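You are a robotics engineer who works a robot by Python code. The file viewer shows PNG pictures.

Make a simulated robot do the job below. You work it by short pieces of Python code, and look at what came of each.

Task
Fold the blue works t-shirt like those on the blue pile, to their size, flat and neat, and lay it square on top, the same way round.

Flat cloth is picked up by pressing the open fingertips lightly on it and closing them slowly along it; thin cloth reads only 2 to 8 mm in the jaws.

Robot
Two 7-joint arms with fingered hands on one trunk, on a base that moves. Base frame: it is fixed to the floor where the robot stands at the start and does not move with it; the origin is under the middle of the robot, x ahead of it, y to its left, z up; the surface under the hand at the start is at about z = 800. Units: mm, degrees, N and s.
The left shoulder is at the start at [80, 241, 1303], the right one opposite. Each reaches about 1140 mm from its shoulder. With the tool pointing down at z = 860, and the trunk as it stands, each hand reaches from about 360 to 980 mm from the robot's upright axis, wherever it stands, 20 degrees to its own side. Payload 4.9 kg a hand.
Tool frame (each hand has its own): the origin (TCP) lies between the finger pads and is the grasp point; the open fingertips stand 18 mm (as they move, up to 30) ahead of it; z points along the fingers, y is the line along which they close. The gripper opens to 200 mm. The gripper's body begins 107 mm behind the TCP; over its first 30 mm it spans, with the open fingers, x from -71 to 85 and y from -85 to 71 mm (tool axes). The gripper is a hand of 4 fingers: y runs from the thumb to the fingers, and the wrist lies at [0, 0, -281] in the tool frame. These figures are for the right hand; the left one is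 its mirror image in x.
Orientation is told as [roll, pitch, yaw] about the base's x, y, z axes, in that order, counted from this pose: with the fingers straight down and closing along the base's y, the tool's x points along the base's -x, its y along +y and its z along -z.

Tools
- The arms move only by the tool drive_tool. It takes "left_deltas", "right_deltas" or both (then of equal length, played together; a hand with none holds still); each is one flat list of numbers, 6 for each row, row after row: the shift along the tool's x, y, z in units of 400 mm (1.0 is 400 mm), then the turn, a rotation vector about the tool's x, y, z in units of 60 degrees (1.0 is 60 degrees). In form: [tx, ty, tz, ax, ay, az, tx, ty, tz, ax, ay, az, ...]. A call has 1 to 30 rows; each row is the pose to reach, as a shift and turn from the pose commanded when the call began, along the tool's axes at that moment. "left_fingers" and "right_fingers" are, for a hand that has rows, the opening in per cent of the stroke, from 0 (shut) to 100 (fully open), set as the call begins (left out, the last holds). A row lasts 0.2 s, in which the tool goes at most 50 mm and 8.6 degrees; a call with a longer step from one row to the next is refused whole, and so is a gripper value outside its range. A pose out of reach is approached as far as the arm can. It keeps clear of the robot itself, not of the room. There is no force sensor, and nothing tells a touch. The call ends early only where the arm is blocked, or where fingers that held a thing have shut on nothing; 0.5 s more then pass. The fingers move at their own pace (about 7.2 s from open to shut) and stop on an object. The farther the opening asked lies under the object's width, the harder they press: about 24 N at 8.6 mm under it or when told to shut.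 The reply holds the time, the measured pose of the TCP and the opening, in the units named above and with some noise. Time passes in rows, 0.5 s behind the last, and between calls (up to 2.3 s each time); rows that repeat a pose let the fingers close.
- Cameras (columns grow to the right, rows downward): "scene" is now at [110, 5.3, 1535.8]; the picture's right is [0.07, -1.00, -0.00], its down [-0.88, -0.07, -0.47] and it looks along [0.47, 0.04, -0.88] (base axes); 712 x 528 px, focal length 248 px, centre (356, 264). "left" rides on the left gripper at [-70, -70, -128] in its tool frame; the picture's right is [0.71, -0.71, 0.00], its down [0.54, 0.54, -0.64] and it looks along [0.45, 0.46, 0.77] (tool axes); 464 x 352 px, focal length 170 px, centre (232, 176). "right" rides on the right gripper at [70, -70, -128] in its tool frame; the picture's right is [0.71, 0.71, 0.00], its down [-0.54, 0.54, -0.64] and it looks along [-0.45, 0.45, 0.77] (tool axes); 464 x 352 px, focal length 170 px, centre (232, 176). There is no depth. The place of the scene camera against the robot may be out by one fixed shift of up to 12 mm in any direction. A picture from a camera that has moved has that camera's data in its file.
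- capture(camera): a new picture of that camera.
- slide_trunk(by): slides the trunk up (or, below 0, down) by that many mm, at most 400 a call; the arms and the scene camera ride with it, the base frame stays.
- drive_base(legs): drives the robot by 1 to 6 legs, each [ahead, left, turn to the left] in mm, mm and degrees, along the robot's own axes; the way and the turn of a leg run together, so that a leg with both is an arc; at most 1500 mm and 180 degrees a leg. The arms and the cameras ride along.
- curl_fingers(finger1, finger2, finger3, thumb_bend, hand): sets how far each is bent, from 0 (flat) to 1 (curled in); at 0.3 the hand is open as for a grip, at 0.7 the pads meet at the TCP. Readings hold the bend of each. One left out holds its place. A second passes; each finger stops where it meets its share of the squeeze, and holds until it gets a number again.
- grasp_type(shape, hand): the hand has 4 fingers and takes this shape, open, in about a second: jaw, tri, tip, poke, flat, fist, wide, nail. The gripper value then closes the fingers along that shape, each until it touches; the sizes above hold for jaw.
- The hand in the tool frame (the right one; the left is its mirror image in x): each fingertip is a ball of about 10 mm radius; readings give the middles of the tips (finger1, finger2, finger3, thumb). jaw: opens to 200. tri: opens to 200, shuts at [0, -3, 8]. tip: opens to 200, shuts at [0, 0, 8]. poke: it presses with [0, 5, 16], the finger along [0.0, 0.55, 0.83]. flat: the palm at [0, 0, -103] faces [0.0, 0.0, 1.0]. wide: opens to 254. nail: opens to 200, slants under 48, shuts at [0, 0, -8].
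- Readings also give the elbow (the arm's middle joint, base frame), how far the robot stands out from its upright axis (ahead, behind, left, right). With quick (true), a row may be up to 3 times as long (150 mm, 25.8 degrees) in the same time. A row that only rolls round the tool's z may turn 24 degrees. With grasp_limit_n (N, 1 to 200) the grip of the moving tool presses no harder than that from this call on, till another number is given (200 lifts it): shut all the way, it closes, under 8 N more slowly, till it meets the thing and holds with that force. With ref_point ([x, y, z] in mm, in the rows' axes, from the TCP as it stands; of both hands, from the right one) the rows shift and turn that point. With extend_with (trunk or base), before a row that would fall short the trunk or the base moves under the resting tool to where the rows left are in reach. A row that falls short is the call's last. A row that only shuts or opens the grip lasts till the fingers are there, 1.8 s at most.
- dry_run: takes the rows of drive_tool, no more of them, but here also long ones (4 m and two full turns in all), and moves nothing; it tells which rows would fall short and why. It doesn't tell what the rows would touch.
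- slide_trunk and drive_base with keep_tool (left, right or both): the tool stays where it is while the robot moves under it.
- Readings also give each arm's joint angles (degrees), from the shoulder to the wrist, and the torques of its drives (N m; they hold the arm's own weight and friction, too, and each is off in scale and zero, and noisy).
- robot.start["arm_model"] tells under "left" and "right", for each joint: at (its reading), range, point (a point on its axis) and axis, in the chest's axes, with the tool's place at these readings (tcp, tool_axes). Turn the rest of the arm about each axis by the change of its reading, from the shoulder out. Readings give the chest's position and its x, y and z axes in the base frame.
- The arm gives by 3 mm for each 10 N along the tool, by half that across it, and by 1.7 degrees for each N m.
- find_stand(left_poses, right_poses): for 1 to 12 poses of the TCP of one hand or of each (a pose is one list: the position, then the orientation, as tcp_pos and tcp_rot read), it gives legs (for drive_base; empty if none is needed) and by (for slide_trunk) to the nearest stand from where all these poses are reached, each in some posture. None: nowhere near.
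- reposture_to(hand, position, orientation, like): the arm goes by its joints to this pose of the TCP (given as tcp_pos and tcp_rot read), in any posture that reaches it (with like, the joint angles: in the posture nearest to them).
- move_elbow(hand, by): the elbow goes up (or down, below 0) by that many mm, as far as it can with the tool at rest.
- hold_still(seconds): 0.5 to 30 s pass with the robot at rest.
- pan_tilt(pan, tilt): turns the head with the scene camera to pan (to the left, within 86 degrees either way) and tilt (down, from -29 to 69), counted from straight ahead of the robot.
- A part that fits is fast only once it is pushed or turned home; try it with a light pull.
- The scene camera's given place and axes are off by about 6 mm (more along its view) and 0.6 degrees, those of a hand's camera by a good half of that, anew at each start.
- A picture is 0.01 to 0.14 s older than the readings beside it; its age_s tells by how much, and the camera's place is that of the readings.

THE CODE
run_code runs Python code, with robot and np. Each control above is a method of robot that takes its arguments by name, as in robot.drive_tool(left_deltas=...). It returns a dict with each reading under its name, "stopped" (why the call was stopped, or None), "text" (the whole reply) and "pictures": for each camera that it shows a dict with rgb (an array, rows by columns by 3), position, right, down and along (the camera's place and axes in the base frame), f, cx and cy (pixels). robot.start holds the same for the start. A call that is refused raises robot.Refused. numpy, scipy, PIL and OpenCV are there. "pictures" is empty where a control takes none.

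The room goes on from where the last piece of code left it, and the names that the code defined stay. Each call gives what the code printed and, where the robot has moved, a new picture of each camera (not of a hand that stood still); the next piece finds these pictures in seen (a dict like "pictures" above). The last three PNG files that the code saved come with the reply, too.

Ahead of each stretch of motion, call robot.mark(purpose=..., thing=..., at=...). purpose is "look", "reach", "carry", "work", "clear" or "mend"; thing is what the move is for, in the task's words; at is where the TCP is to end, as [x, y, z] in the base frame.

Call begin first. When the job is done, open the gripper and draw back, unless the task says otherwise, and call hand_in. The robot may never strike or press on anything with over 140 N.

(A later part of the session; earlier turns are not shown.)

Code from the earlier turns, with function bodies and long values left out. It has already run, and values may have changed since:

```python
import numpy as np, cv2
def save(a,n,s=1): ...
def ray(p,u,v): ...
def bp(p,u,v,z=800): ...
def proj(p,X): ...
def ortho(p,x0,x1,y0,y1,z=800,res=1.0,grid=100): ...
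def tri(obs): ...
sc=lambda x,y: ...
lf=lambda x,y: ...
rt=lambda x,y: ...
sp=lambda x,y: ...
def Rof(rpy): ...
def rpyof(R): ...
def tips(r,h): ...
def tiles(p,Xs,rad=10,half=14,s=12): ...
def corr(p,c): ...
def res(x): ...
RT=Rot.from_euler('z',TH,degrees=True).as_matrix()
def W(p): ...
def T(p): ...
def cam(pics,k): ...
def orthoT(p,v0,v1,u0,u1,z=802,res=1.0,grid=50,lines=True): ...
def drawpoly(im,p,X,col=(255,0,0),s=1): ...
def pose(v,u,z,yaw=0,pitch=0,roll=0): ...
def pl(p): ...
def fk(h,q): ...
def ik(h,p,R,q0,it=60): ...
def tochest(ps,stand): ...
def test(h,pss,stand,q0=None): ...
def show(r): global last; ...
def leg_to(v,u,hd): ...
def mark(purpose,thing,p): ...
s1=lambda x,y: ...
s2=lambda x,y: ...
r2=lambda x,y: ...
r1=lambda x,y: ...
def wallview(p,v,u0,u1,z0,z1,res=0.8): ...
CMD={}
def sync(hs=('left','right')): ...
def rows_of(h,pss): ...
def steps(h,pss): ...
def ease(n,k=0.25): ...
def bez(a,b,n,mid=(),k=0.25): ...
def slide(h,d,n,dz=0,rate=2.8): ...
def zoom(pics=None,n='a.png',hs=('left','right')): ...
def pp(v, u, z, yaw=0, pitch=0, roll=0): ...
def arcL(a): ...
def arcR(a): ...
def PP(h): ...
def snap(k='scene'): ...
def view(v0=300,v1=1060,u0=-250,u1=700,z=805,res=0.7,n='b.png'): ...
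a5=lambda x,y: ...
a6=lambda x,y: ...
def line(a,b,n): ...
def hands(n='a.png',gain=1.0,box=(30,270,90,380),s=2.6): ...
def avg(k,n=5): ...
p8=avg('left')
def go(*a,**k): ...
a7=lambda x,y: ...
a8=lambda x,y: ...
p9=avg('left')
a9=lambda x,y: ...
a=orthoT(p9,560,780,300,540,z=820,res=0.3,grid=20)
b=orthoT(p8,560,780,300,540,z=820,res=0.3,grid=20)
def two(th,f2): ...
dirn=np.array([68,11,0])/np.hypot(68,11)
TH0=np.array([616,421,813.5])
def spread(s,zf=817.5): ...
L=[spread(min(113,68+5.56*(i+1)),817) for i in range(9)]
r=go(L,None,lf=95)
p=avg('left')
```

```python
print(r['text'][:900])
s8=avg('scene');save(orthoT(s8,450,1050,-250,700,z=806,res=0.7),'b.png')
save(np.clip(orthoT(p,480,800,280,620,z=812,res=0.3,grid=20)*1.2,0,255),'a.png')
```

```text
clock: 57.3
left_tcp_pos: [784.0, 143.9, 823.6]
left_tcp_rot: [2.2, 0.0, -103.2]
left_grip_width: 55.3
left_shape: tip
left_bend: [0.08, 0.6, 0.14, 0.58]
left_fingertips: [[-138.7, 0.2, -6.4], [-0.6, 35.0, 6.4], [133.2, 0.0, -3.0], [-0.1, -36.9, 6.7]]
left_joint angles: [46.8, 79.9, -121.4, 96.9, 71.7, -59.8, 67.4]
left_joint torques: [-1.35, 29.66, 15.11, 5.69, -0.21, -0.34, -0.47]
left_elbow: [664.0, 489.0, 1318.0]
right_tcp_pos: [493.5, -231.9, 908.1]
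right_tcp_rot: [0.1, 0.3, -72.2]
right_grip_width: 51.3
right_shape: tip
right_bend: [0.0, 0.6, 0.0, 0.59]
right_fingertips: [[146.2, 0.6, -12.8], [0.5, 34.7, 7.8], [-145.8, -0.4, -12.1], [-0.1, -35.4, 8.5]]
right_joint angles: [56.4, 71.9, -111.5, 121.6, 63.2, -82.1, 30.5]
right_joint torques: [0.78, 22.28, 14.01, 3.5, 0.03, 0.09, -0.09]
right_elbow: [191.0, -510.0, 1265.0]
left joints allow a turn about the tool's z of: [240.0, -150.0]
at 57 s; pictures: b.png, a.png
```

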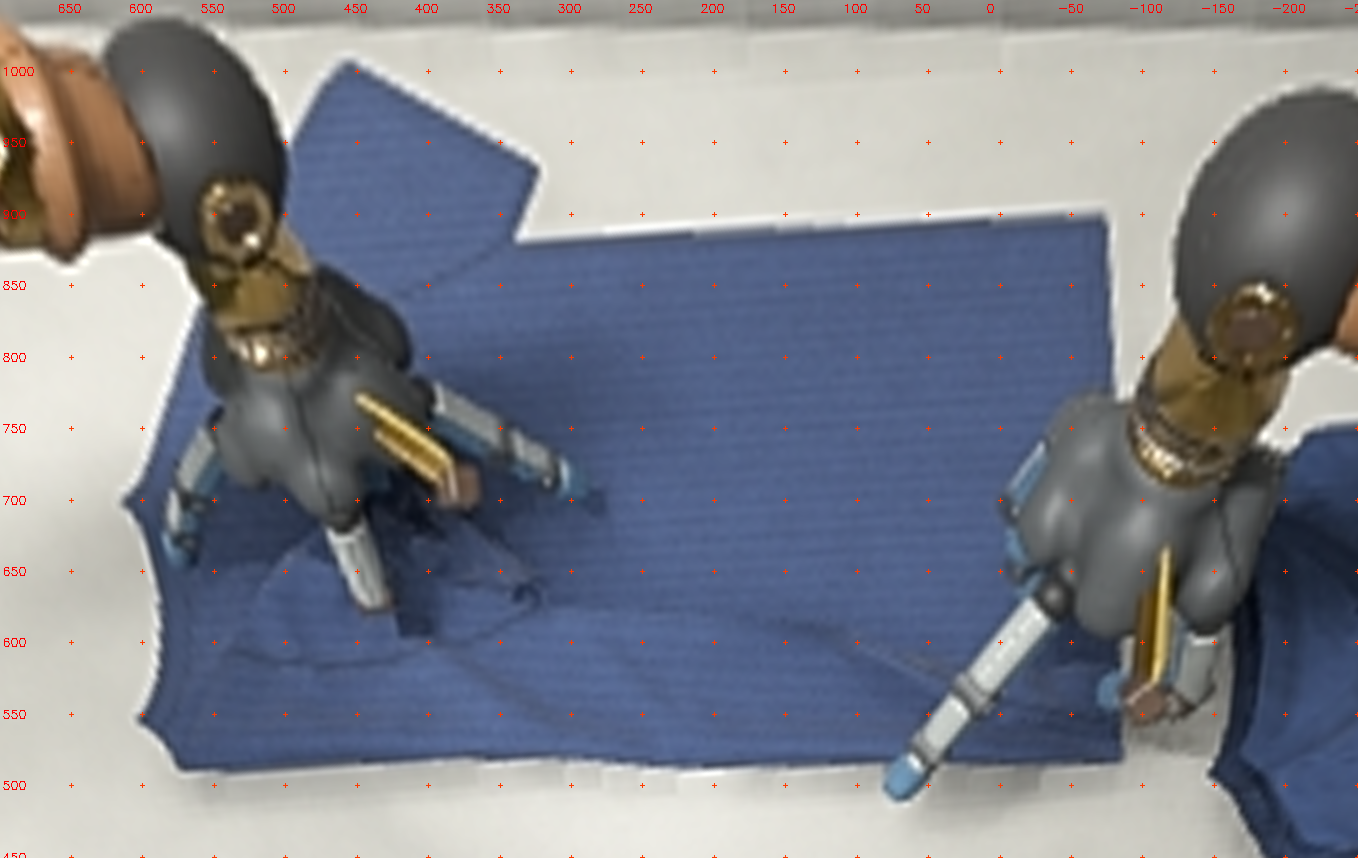

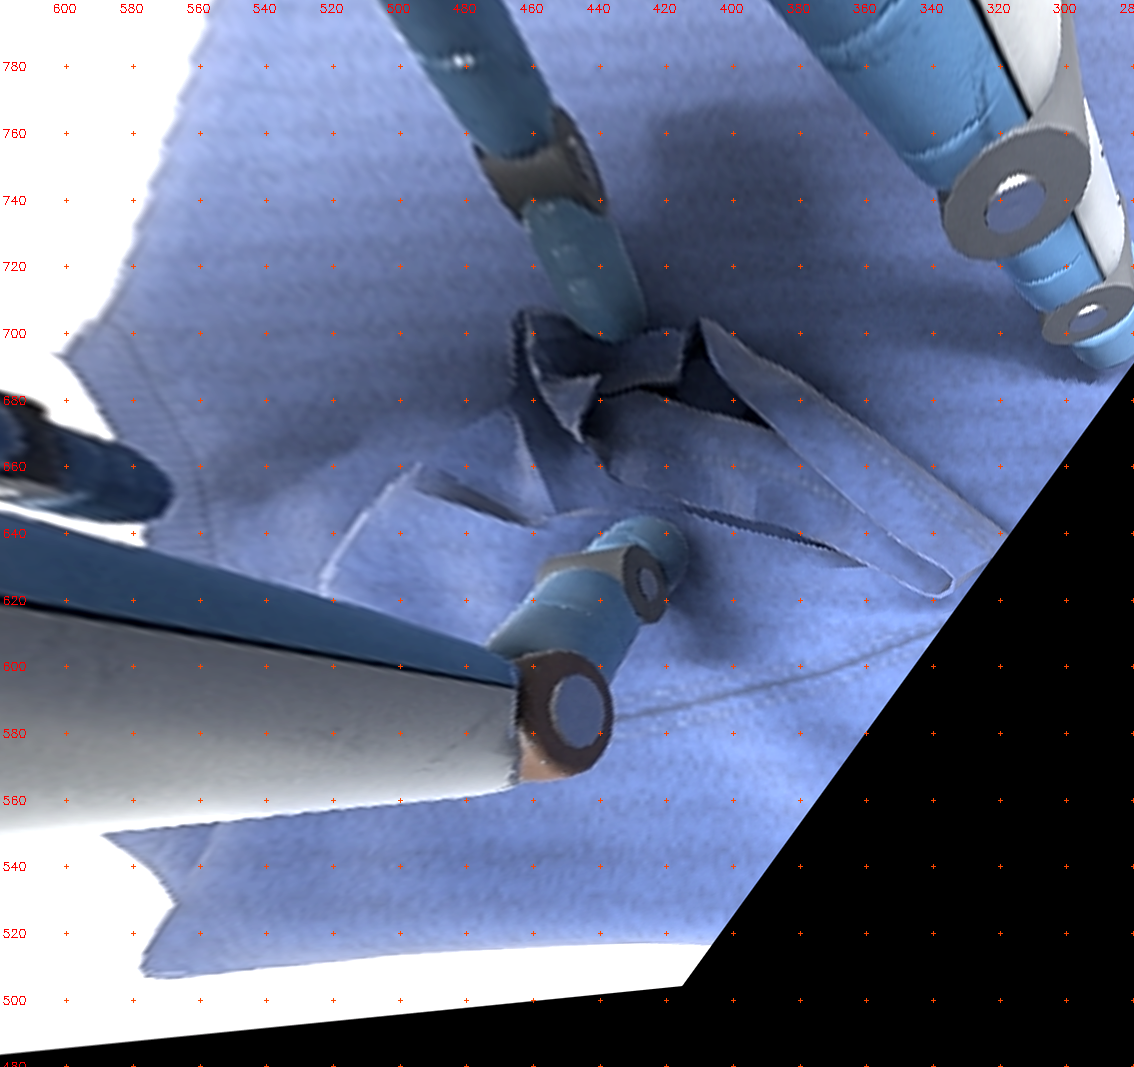

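```python
def twoY(th,f2,yt,yf):
    th=np.array(th,float);f2=np.array(f2,float);y=(f2-th)/np.linalg.norm(f2-th);z=np.array([0,0,-1.]);z=z-y*(z@y);z/=np.linalg.norm(z)
    R=RT@np.stack([np.cross(y,z),y,z],1);return W(f2)-R@[0,yf,7.8],R
mark('mend','slide the near flap back to its fold line',[612,430,822])
pA=twoY([566,425,816.5],[721,438,811.5],-45,110)
up=(pA[0]+[0,0,32],pA[1])
r=go(bez(CMD['left'],up,6,[(671,430,860)]),None)
r=show(robot.curl_fingers(finger1=0.0,finger2=0.3,finger3=0.0,thumb_bend=0.56,hand='left'))
print(r['left_fingertips'],r['left_bend']);print(T(tips(r,'left')).round(1))
p10=avg('left');save(np.clip(p10['rgb'][0:260,80:380]*1.3,0,255),'a.png',4.5)
```

```text
t 59.0 stopped None base [ 24. 171.] 0.2 chest z 1417.5
  left [611.8 428.8 854.5] [ -1.8   0.1 -85.5] w 93.3 q [50, 83, -122, 106, 74, -62, 66]
  right [544.7 -27.7 908.1] [  0.    0.3 -50. ] w 51.3 q [56, 72, -111, 122, 63, -82, 30]
   left err [ 0.1 -0.  -0.3] tips [0.8, 57.6, 8.6] [-0.2, -57.0, 8.4] tau [-1.73, 28.06, 15.39, 6.34, 0.11, -0.35, -0.54]
   right err [-0.3  0.3  0.1] tips [0.5, 34.7, 7.8] [-0.1, -35.4, 8.5] tau [1.05, 21.94, 14.31, 3.9, 0.0, 0.03, -0.04]
t 60.3 stopped None base [ 24. 171.] 0.2 chest z 1417.5
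  left [611.8 428.9 854.7] [ -1.8   0.1 -85.5] w 133.5 q [50, 83, -122, 106, 74, -62, 66]
  right [544.7 -27.6 908.1] [  0.    0.3 -50. ] w 51.3 q [56, 72, -111, 122, 63, -82, 30]
[[-140.4, -0.5, -10.5], [0.3, 94.1, 10.1], [141.2, -0.3, -9.6], [-0.1, -44.8, 8.3]] [0.0, 0.36, 0.0, 0.56]
[[622.7 288.9 865. ]
 [705.2 436.6 841.6]
 [600.6 569.6 864.6]
 [566.9 425.2 847.8]]
at 60 s; pictures: scene, left, a.png
```

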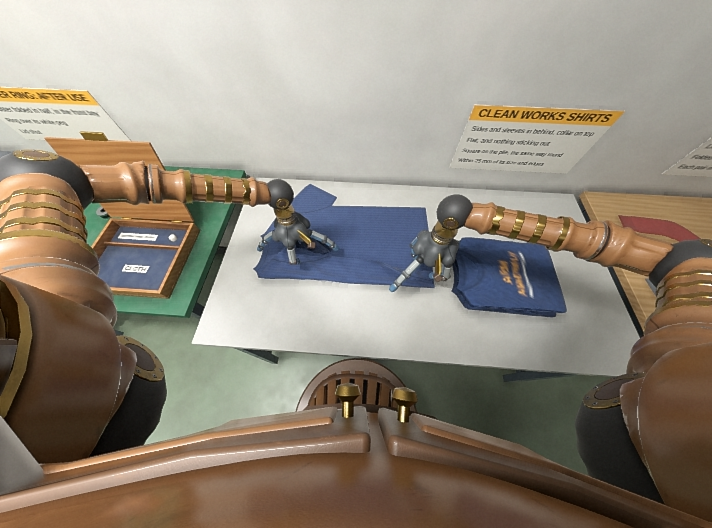

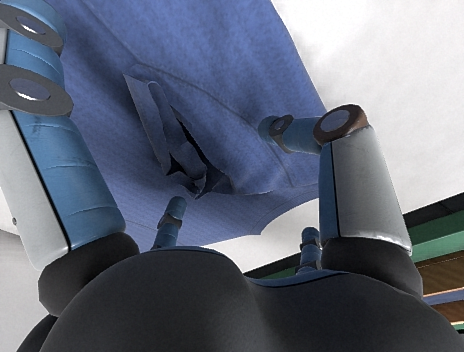

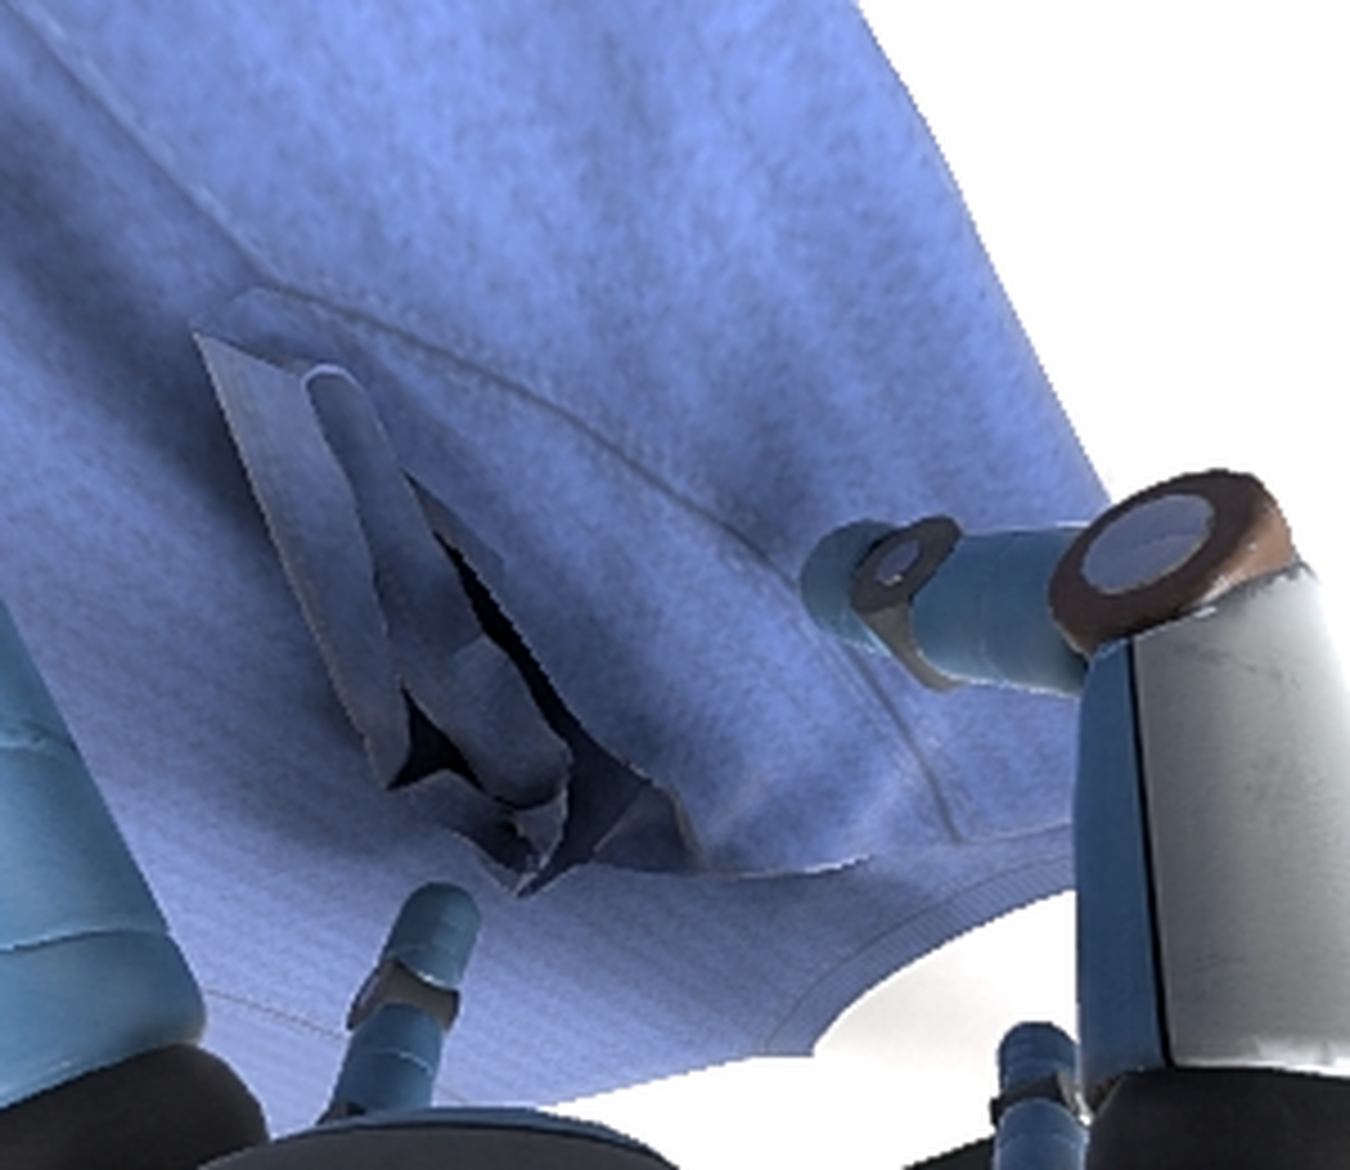

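```python
r=go(bez(CMD['left'],pA,5),None)
print(T(tips(r,'left')).round(1))
r=show(robot.curl_fingers(thumb_bend=0.38,hand='left'))
print(r['left_fingertips'],r['left_bend']);print(T(tips(r,'left')).round(1))
p11=avg('left');save(np.clip(p11['rgb'][0:260,80:380]*1.3,0,255),'a.png',4.5)
s8=avg('scene');save(orthoT(s8,450,1050,-250,700,z=806,res=0.7),'b.png')
```

```text
t 61.8 stopped None base [ 24. 171.] 0.2 chest z 1417.5
  left [611.7 429.  823. ] [ -1.7   0.1 -85.5] w 133.4 q [50, 80, -123, 103, 72, -61, 66]
  right [544.6 -27.6 908.2] [  0.    0.3 -50. ] w 51.3 q [56, 72, -111, 122, 63, -82, 30]
   left err [0.  0.1 0.2] tips [0.1, 110.1, 8.0] [-0.1, -44.8, 8.3] tau [-0.51, 28.71, 14.64, 6.36, 0.01, -0.19, -0.3]
   right err [-0.4  0.4  0.2] tips [0.5, 34.7, 7.8] [-0.1, -35.4, 8.5] tau [0.15, 22.1, 13.89, 3.91, 0.08, 0.08, -0.05]
[[622.7 289.  833.3]
 [721.2 437.8 811.7]
 [601.1 568.2 833.2]
 [566.8 425.3 816. ]]
t 62.8 stopped None base [ 24. 171.] 0.2 chest z 1417.5
  left [611.8 429.  823. ] [ -1.7   0.1 -85.5] w 152.5 q [50, 80, -124, 104, 72, -61, 66]
  right [544.7 -27.6 908.1] [  0.    0.3 -50. ] w 51.3 q [56, 72, -111, 122, 63, -82, 30]
[[-140.4, -0.5, -10.5], [0.1, 110.1, 8.0], [139.7, 0.2, -10.0], [1.0, -90.1, 8.4]] [0.0, 0.3, 0.0, 0.37]
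[[622.8 289.  833.3]
 [721.3 437.8 811.7]
 [601.2 568.3 833.2]
 [521.7 422.8 817.3]]
at 63 s; pictures: scene, left, a.png, b.png
```

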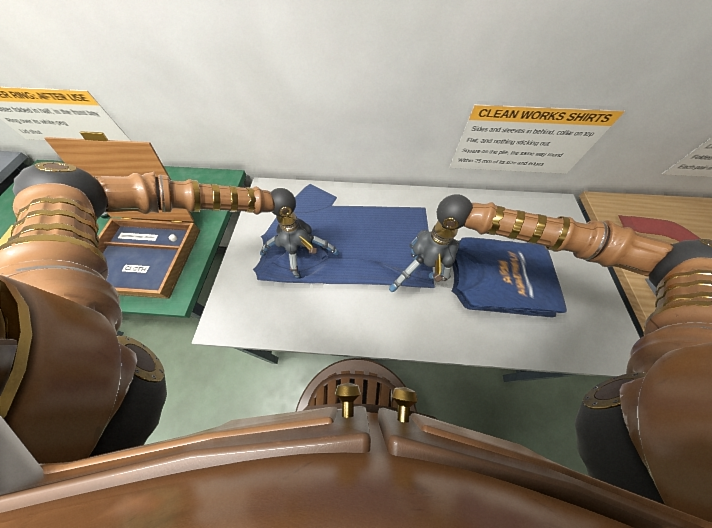

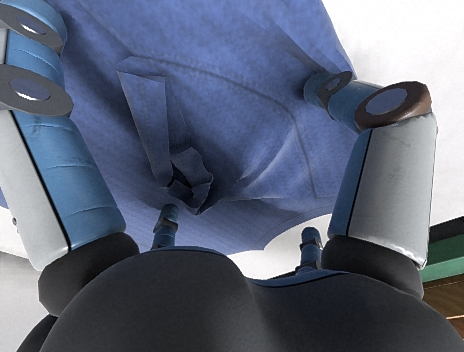

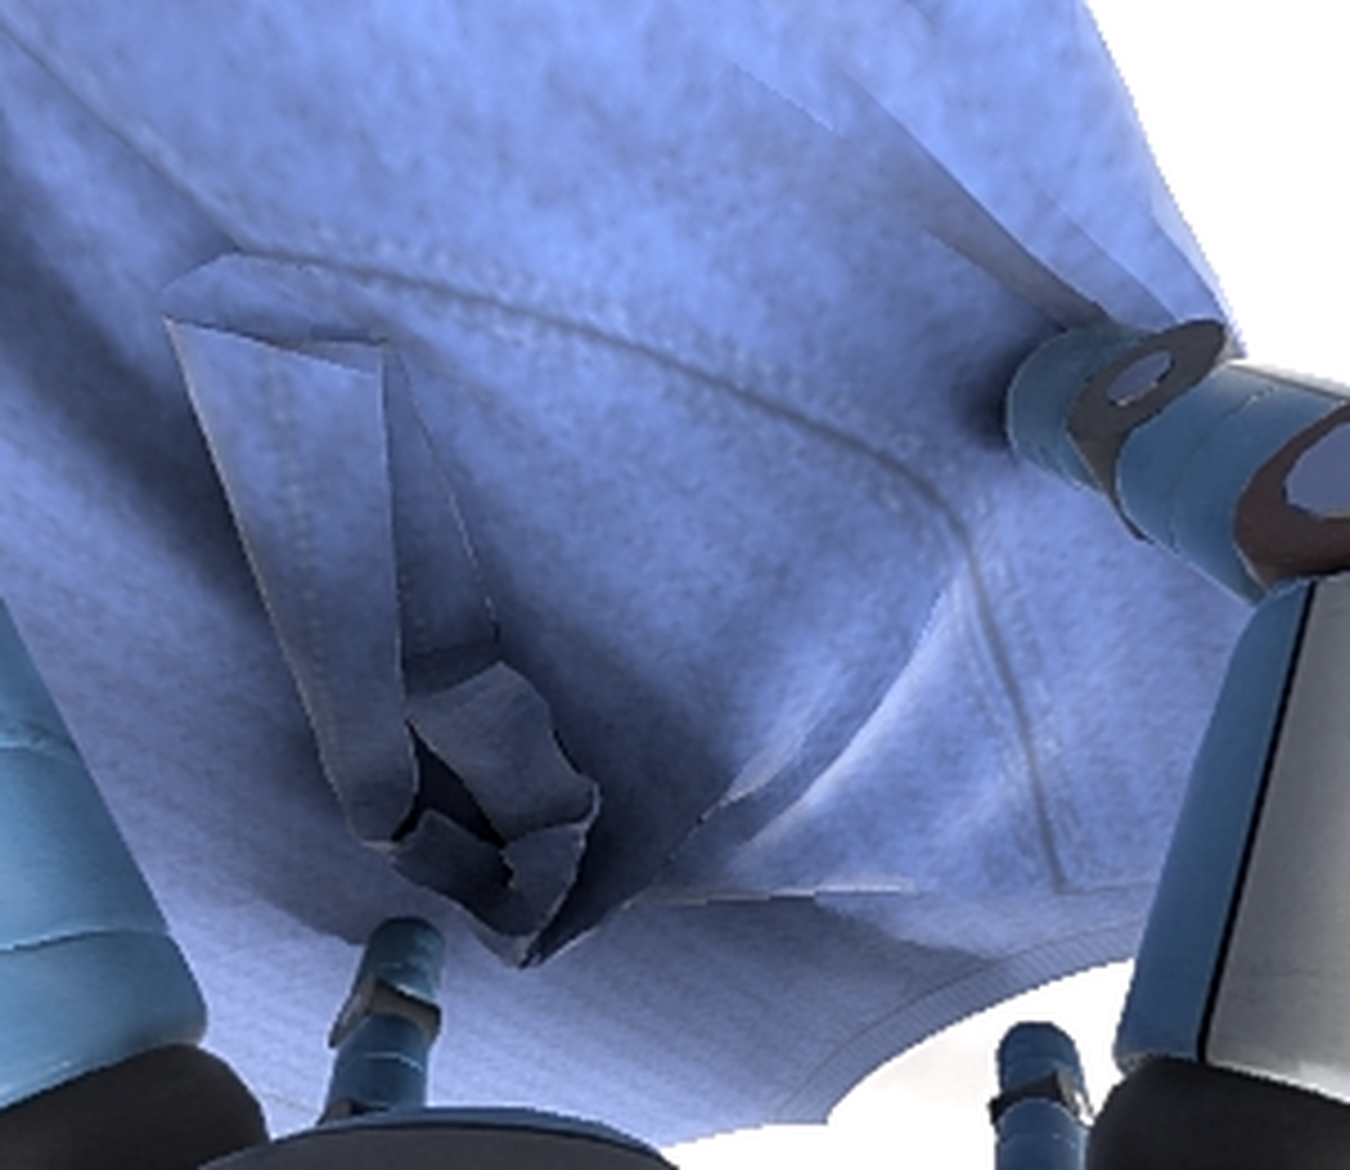

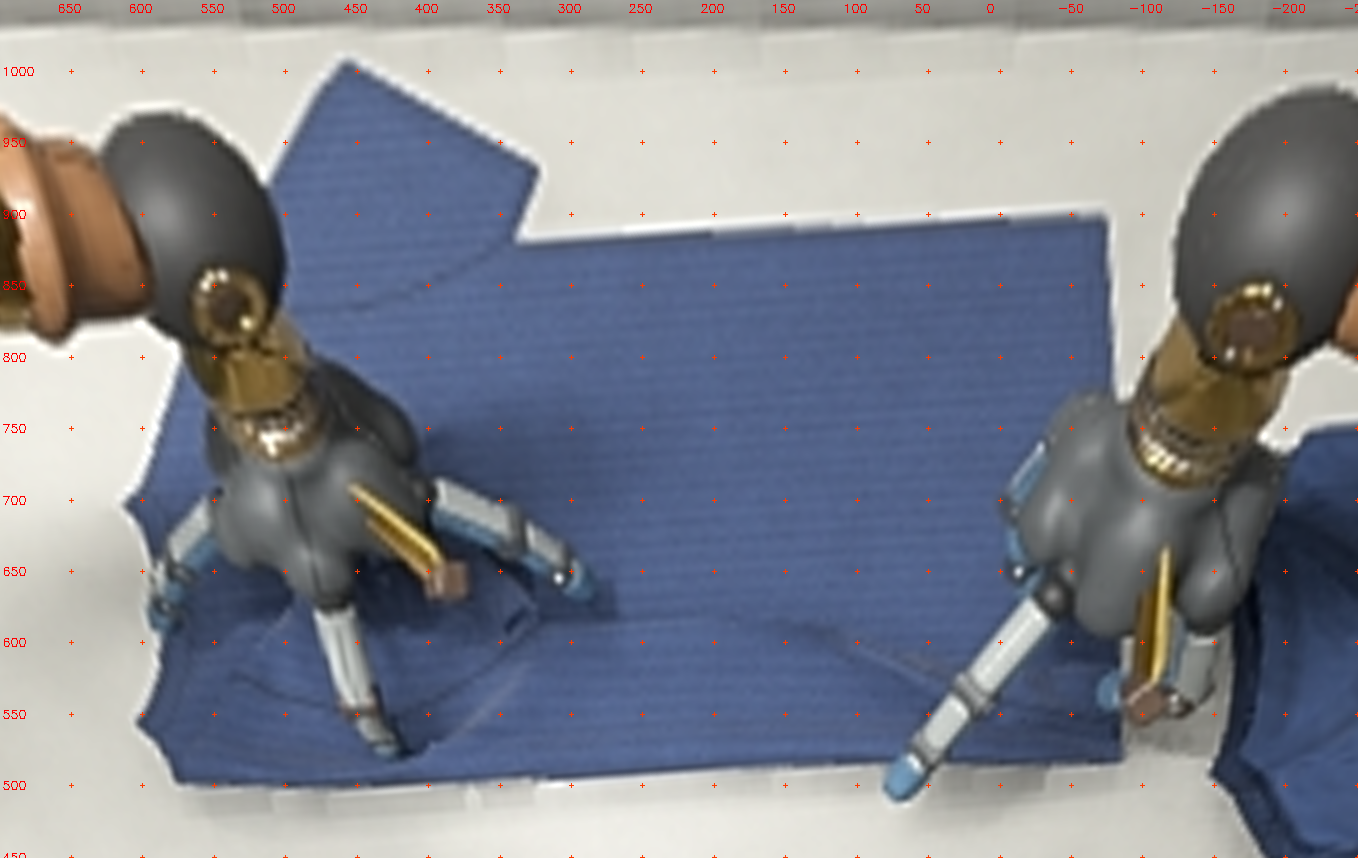

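```python
mark('mend','turn the sleeve hem out flat',[630,425,850])
r=go(bez(CMD['left'],pp(628,424,846,yaw=-96),6,[(612,429,850)]),None)
r=show(robot.curl_fingers(thumb_bend=0.58,hand='left'))
print(r['left_fingertips'],r['left_bend']);print(T(tips(r,'left')).round(1))
p12=avg('left');save(np.clip(p12['rgb'][0:260,80:380]*1.3,0,255),'a.png',4.5)
a=orthoT(p11,560,780,300,540,z=820,res=0.3,grid=20);b=orthoT(p12,560,780,300,540,z=820,res=0.3,grid=20)
save(np.clip(np.hstack([a,b])*1.3,0,255),'b.png')
```

```text
t 64.4 stopped None base [ 24. 171.] 0.2 chest z 1417.4
  left [628.5 423.7 853.9] [ -0.2   0.2 -95.8] w 152.6 q [49, 84, -122, 105, 74, -61, 57]
  right [544.8 -27.7 908.1] [  0.    0.3 -50. ] w 51.3 q [56, 72, -111, 122, 63, -82, 30]
   left err [ 0.5 -0.3 -0.1] tips [0.1, 110.1, 8.0] [-0.2, -90.2, 8.7] tau [-0.59, 28.82, 15.36, 6.49, -0.04, -0.41, -0.4]
   right err [-0.2  0.3  0.1] tips [0.5, 34.7, 7.8] [-0.1, -35.4, 8.5] tau [0.42, 22.32, 14.44, 4.57, -0.03, 0.02, 0.03]
t 65.6 stopped None base [ 24. 171.] 0.2 chest z 1417.4
  left [628.1 423.7 853.8] [ -0.1   0.2 -95.6] w 132.6 q [49, 84, -122, 105, 74, -61, 57]
  right [544.7 -27.6 908.1] [  0.    0.3 -50. ] w 51.3 q [56, 72, -111, 122, 63, -82, 30]
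[[-140.4, -0.5, -10.5], [0.1, 110.1, 8.0], [139.7, 0.2, -10.0], [-0.1, -41.6, 7.7]] [0.0, 0.3, 0.0, 0.57]
[[613.8 284.  863.8]
 [737.7 413.  845.6]
 [642.1 562.7 864.3]
 [586.7 427.7 846.2]]
at 66 s; pictures: scene, left, a.png, b.png
```

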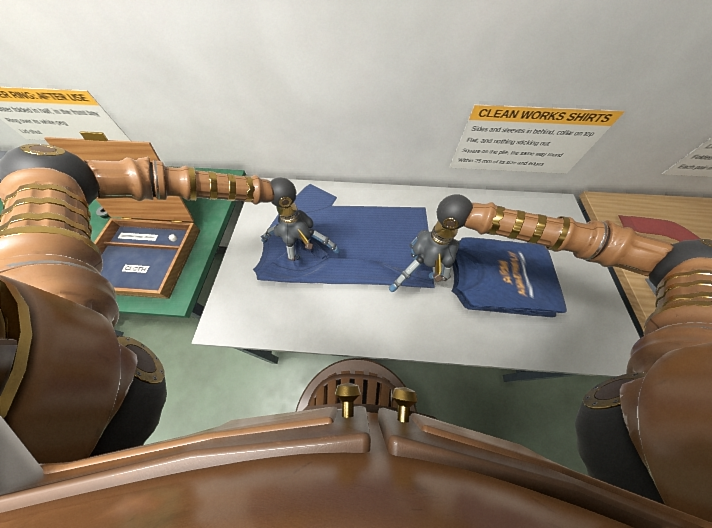

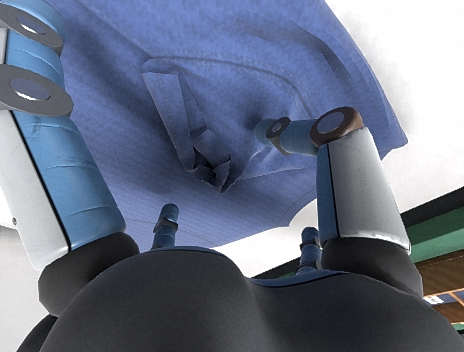

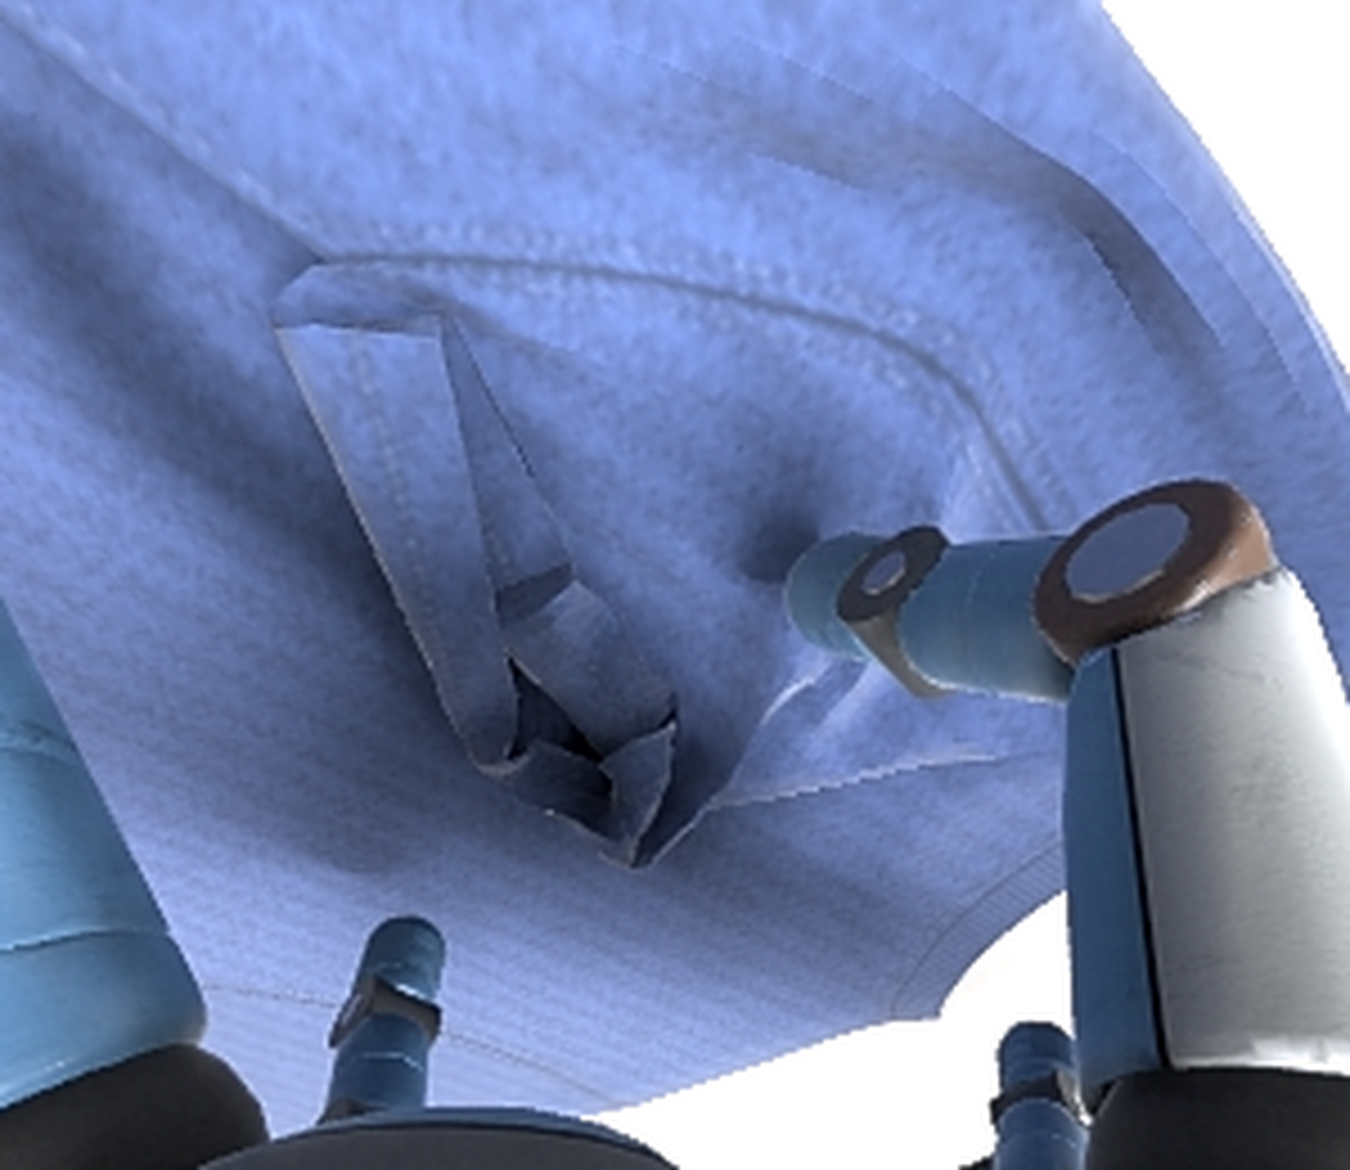

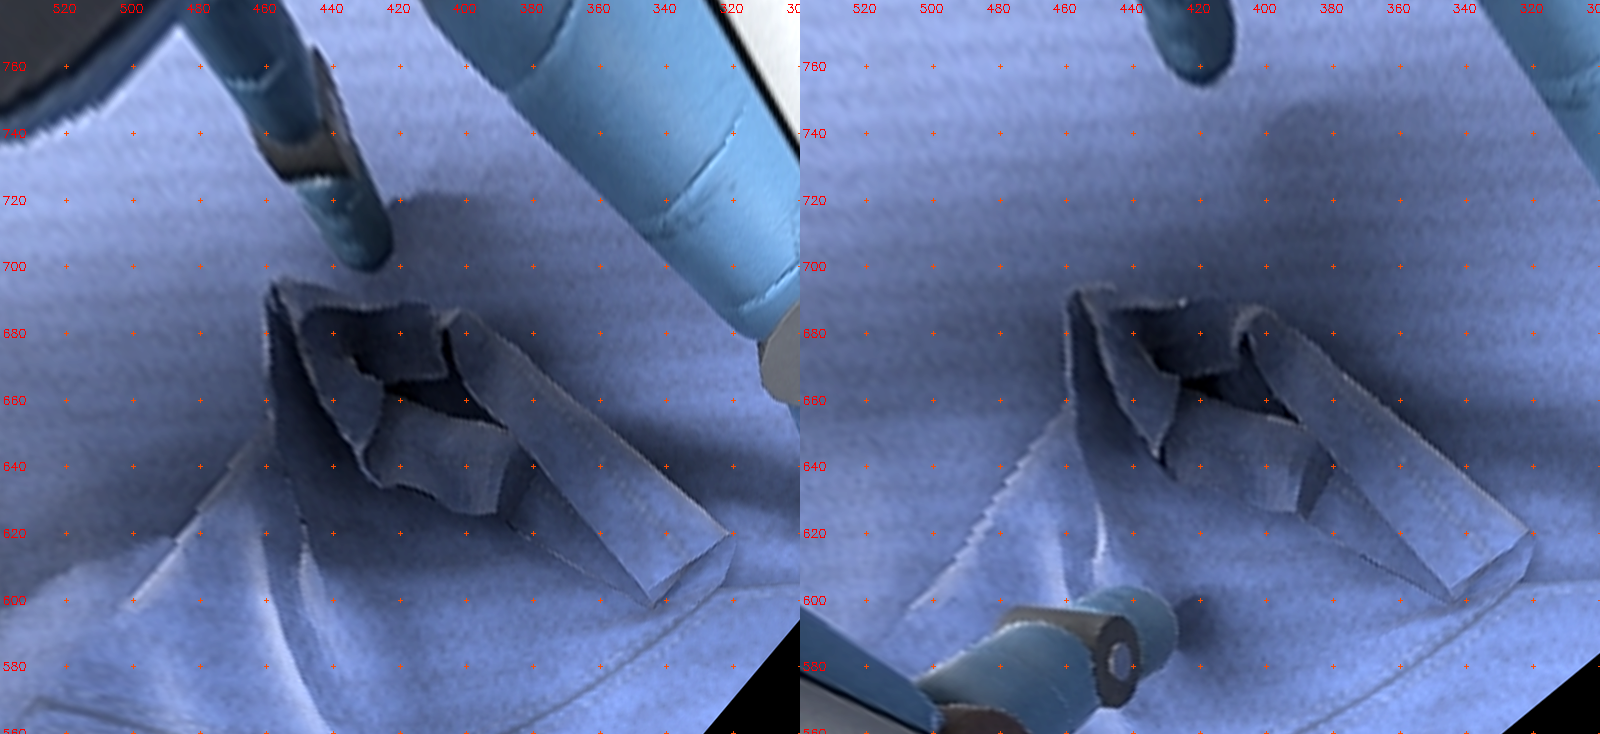

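```python
def thumbat(v,u,z,yaw=-96,pitch=0,yt=-40):
    p,R=pose(v,u,z,yaw,pitch);return p-R@[0,yt,7.8],R
L=bez(CMD['left'],thumbat(655,411,819),9,[(645,414,826),(650,411,826)])
print([T(q[0]+q[1]@[0,-40,7.8]).round() for q in L])
r=go(L,None)
p13=avg('left');save(np.clip(p13['rgb'][0:260,80:380]*1.3,0,255),'a.png',4.5)
```

```text
[array([590., 427., 843.]), array([595., 425., 836.]), array([601., 421., 828.]), array([610., 418., 822.]), array([621., 415., 820.]), array([632., 414., 819.]), array([643., 412., 819.]), array([651., 411., 819.]), array([655., 411., 819.])]
t 67.7 stopped None base [ 24. 171.] 0.2 chest z 1417.0
  left [694.1 406.4 826.8] [ -0.2   0.2 -95.6] w 132.7 q [42, 80, -120, 91, 78, -60, 50]
  right [544.7 -27.8 908. ] [  0.    0.3 -50. ] w 51.3 q [56, 72, -111, 122, 63, -82, 31]
   left err [-0.7 -0.4  0. ] tips [0.1, 110.1, 8.0] [0.6, -43.0, 7.7] tau [-0.86, 31.84, 16.2, 4.83, 0.07, -0.31, -0.39]
   right err [-0.3  0.2  0. ] tips [0.5, 34.7, 7.8] [-0.1, -35.4, 8.5] tau [0.84, 22.52, 14.6, 4.39, 0.11, 0.08, -0.01]
at 68 s; pictures: scene, left, a.png
```

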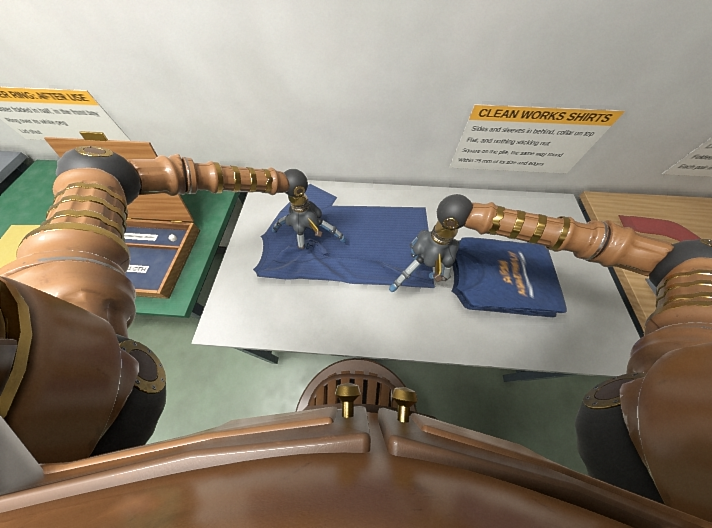

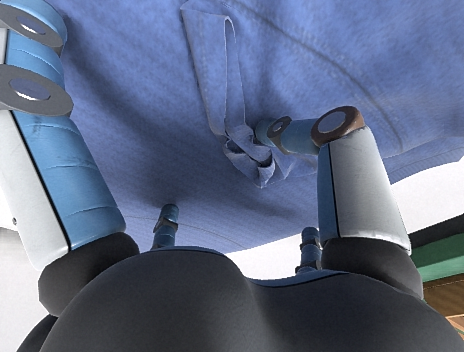

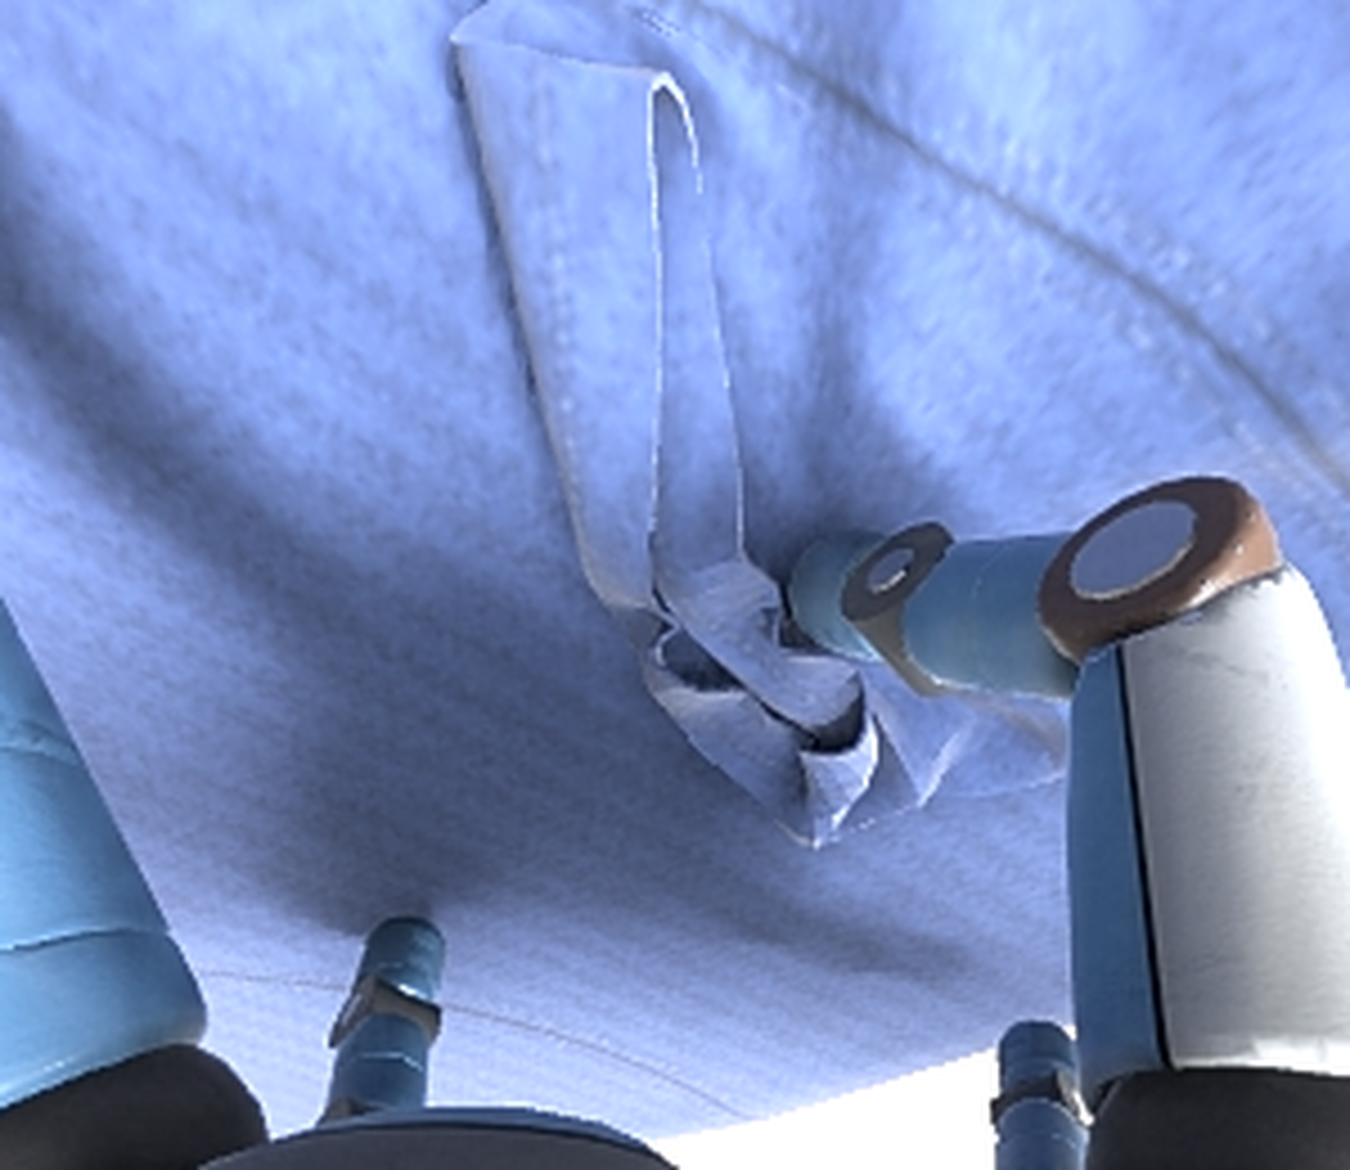

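```python
s8=avg('scene');save(orthoT(s8,450,1050,-250,700,z=806,res=0.7),'b.png')
a=orthoT(p12,500,780,300,600,z=815,res=0.4,grid=20);b=orthoT(p13,500,780,300,600,z=815,res=0.4,grid=20)
save(np.clip(np.hstack([a,b])*1.2,0,255),'a.png')
```

```text
at 68 s; pictures: b.png, a.png
```

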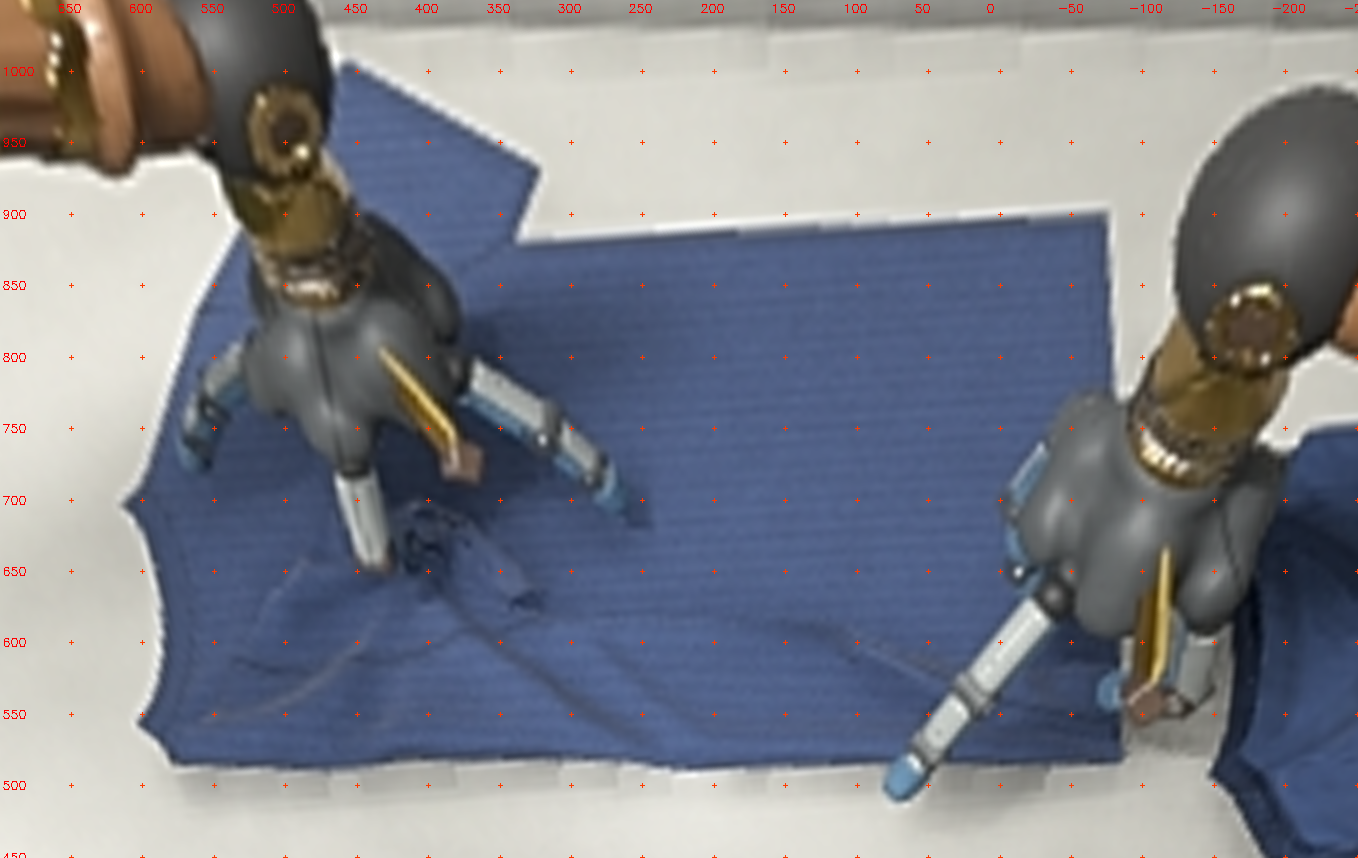

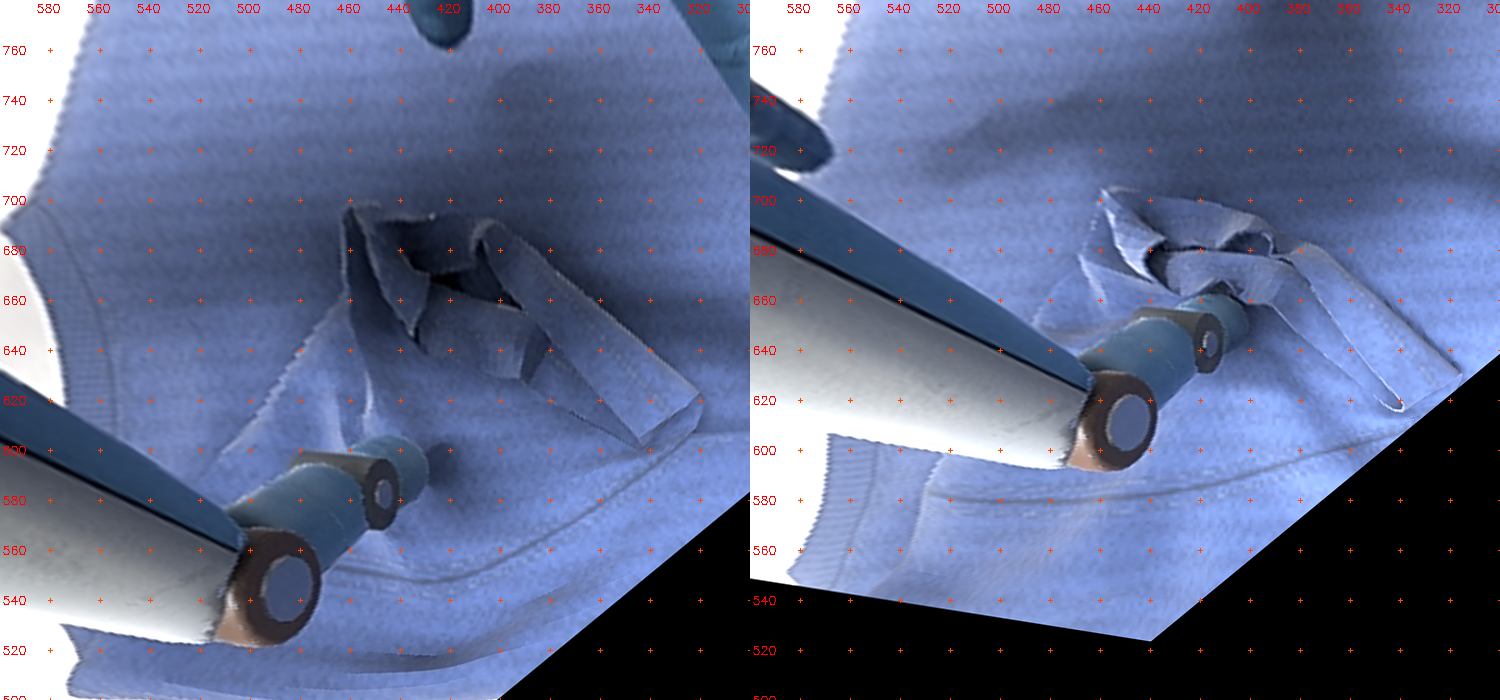

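```python
mark('mend','draw the near flap back',[650,415,850])
b0=thumbat(609,416,819)
L=bez(CMD['left'],b0,6)+bez(b0,thumbat(604,414,850),4)
r=go(L,None)
r=show(robot.curl_fingers(thumb_bend=0.63,finger2=0.7,hand='left'))
print(r['left_fingertips'],r['left_bend'])
p14=avg('left')
s8=avg('scene');save(orthoT(s8,450,1050,-250,700,z=806,res=0.7),'b.png')
a=orthoT(p12,500,780,300,600,z=818,res=0.4,grid=20);b=orthoT(p14,500,780,300,600,z=818,res=0.4,grid=20)
save(np.clip(np.hstack([a,b])*1.2,0,255),'a.png')
```

```text
t 70.3 stopped None base [ 24. 171.] 0.2 chest z 1418.4
  left [643.5 410.  858. ] [  0.   -0.1 -95.9] w 132.7 q [47, 83, -121, 103, 75, -62, 56]
  right [544.7 -27.7 908.1] [  0.    0.3 -50. ] w 51.3 q [56, 72, -112, 122, 63, -82, 30]
   left err [-0.3  0.2  0.2] tips [0.1, 110.1, 8.0] [0.6, -43.0, 7.7] tau [-0.64, 29.39, 16.18, 5.75, 0.05, -0.3, -0.45]
   right err [-0.3  0.3  0.1] tips [0.5, 34.7, 7.8] [-0.1, -35.4, 8.5] tau [0.59, 21.89, 13.77, 3.72, -0.03, 0.06, -0.02]
t 71.5 stopped None base [ 24. 171.] 0.2 chest z 1418.4
  left [643.5 410.  857.8] [  0.   -0.1 -95.9] w 129.1 q [47, 83, -121, 103, 75, -62, 56]
  right [544.7 -27.7 908.1] [  0.    0.3 -50. ] w 51.3 q [56, 72, -112, 122, 63, -82, 30]
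[[-140.4, -0.5, -10.5], [0.4, 74.8, 16.4], [139.7, 0.2, -10.0], [0.4, -27.9, 8.2]] [0.0, 0.43, 0.0, 0.63]
at 71 s; pictures: scene, left, b.png, a.png
```

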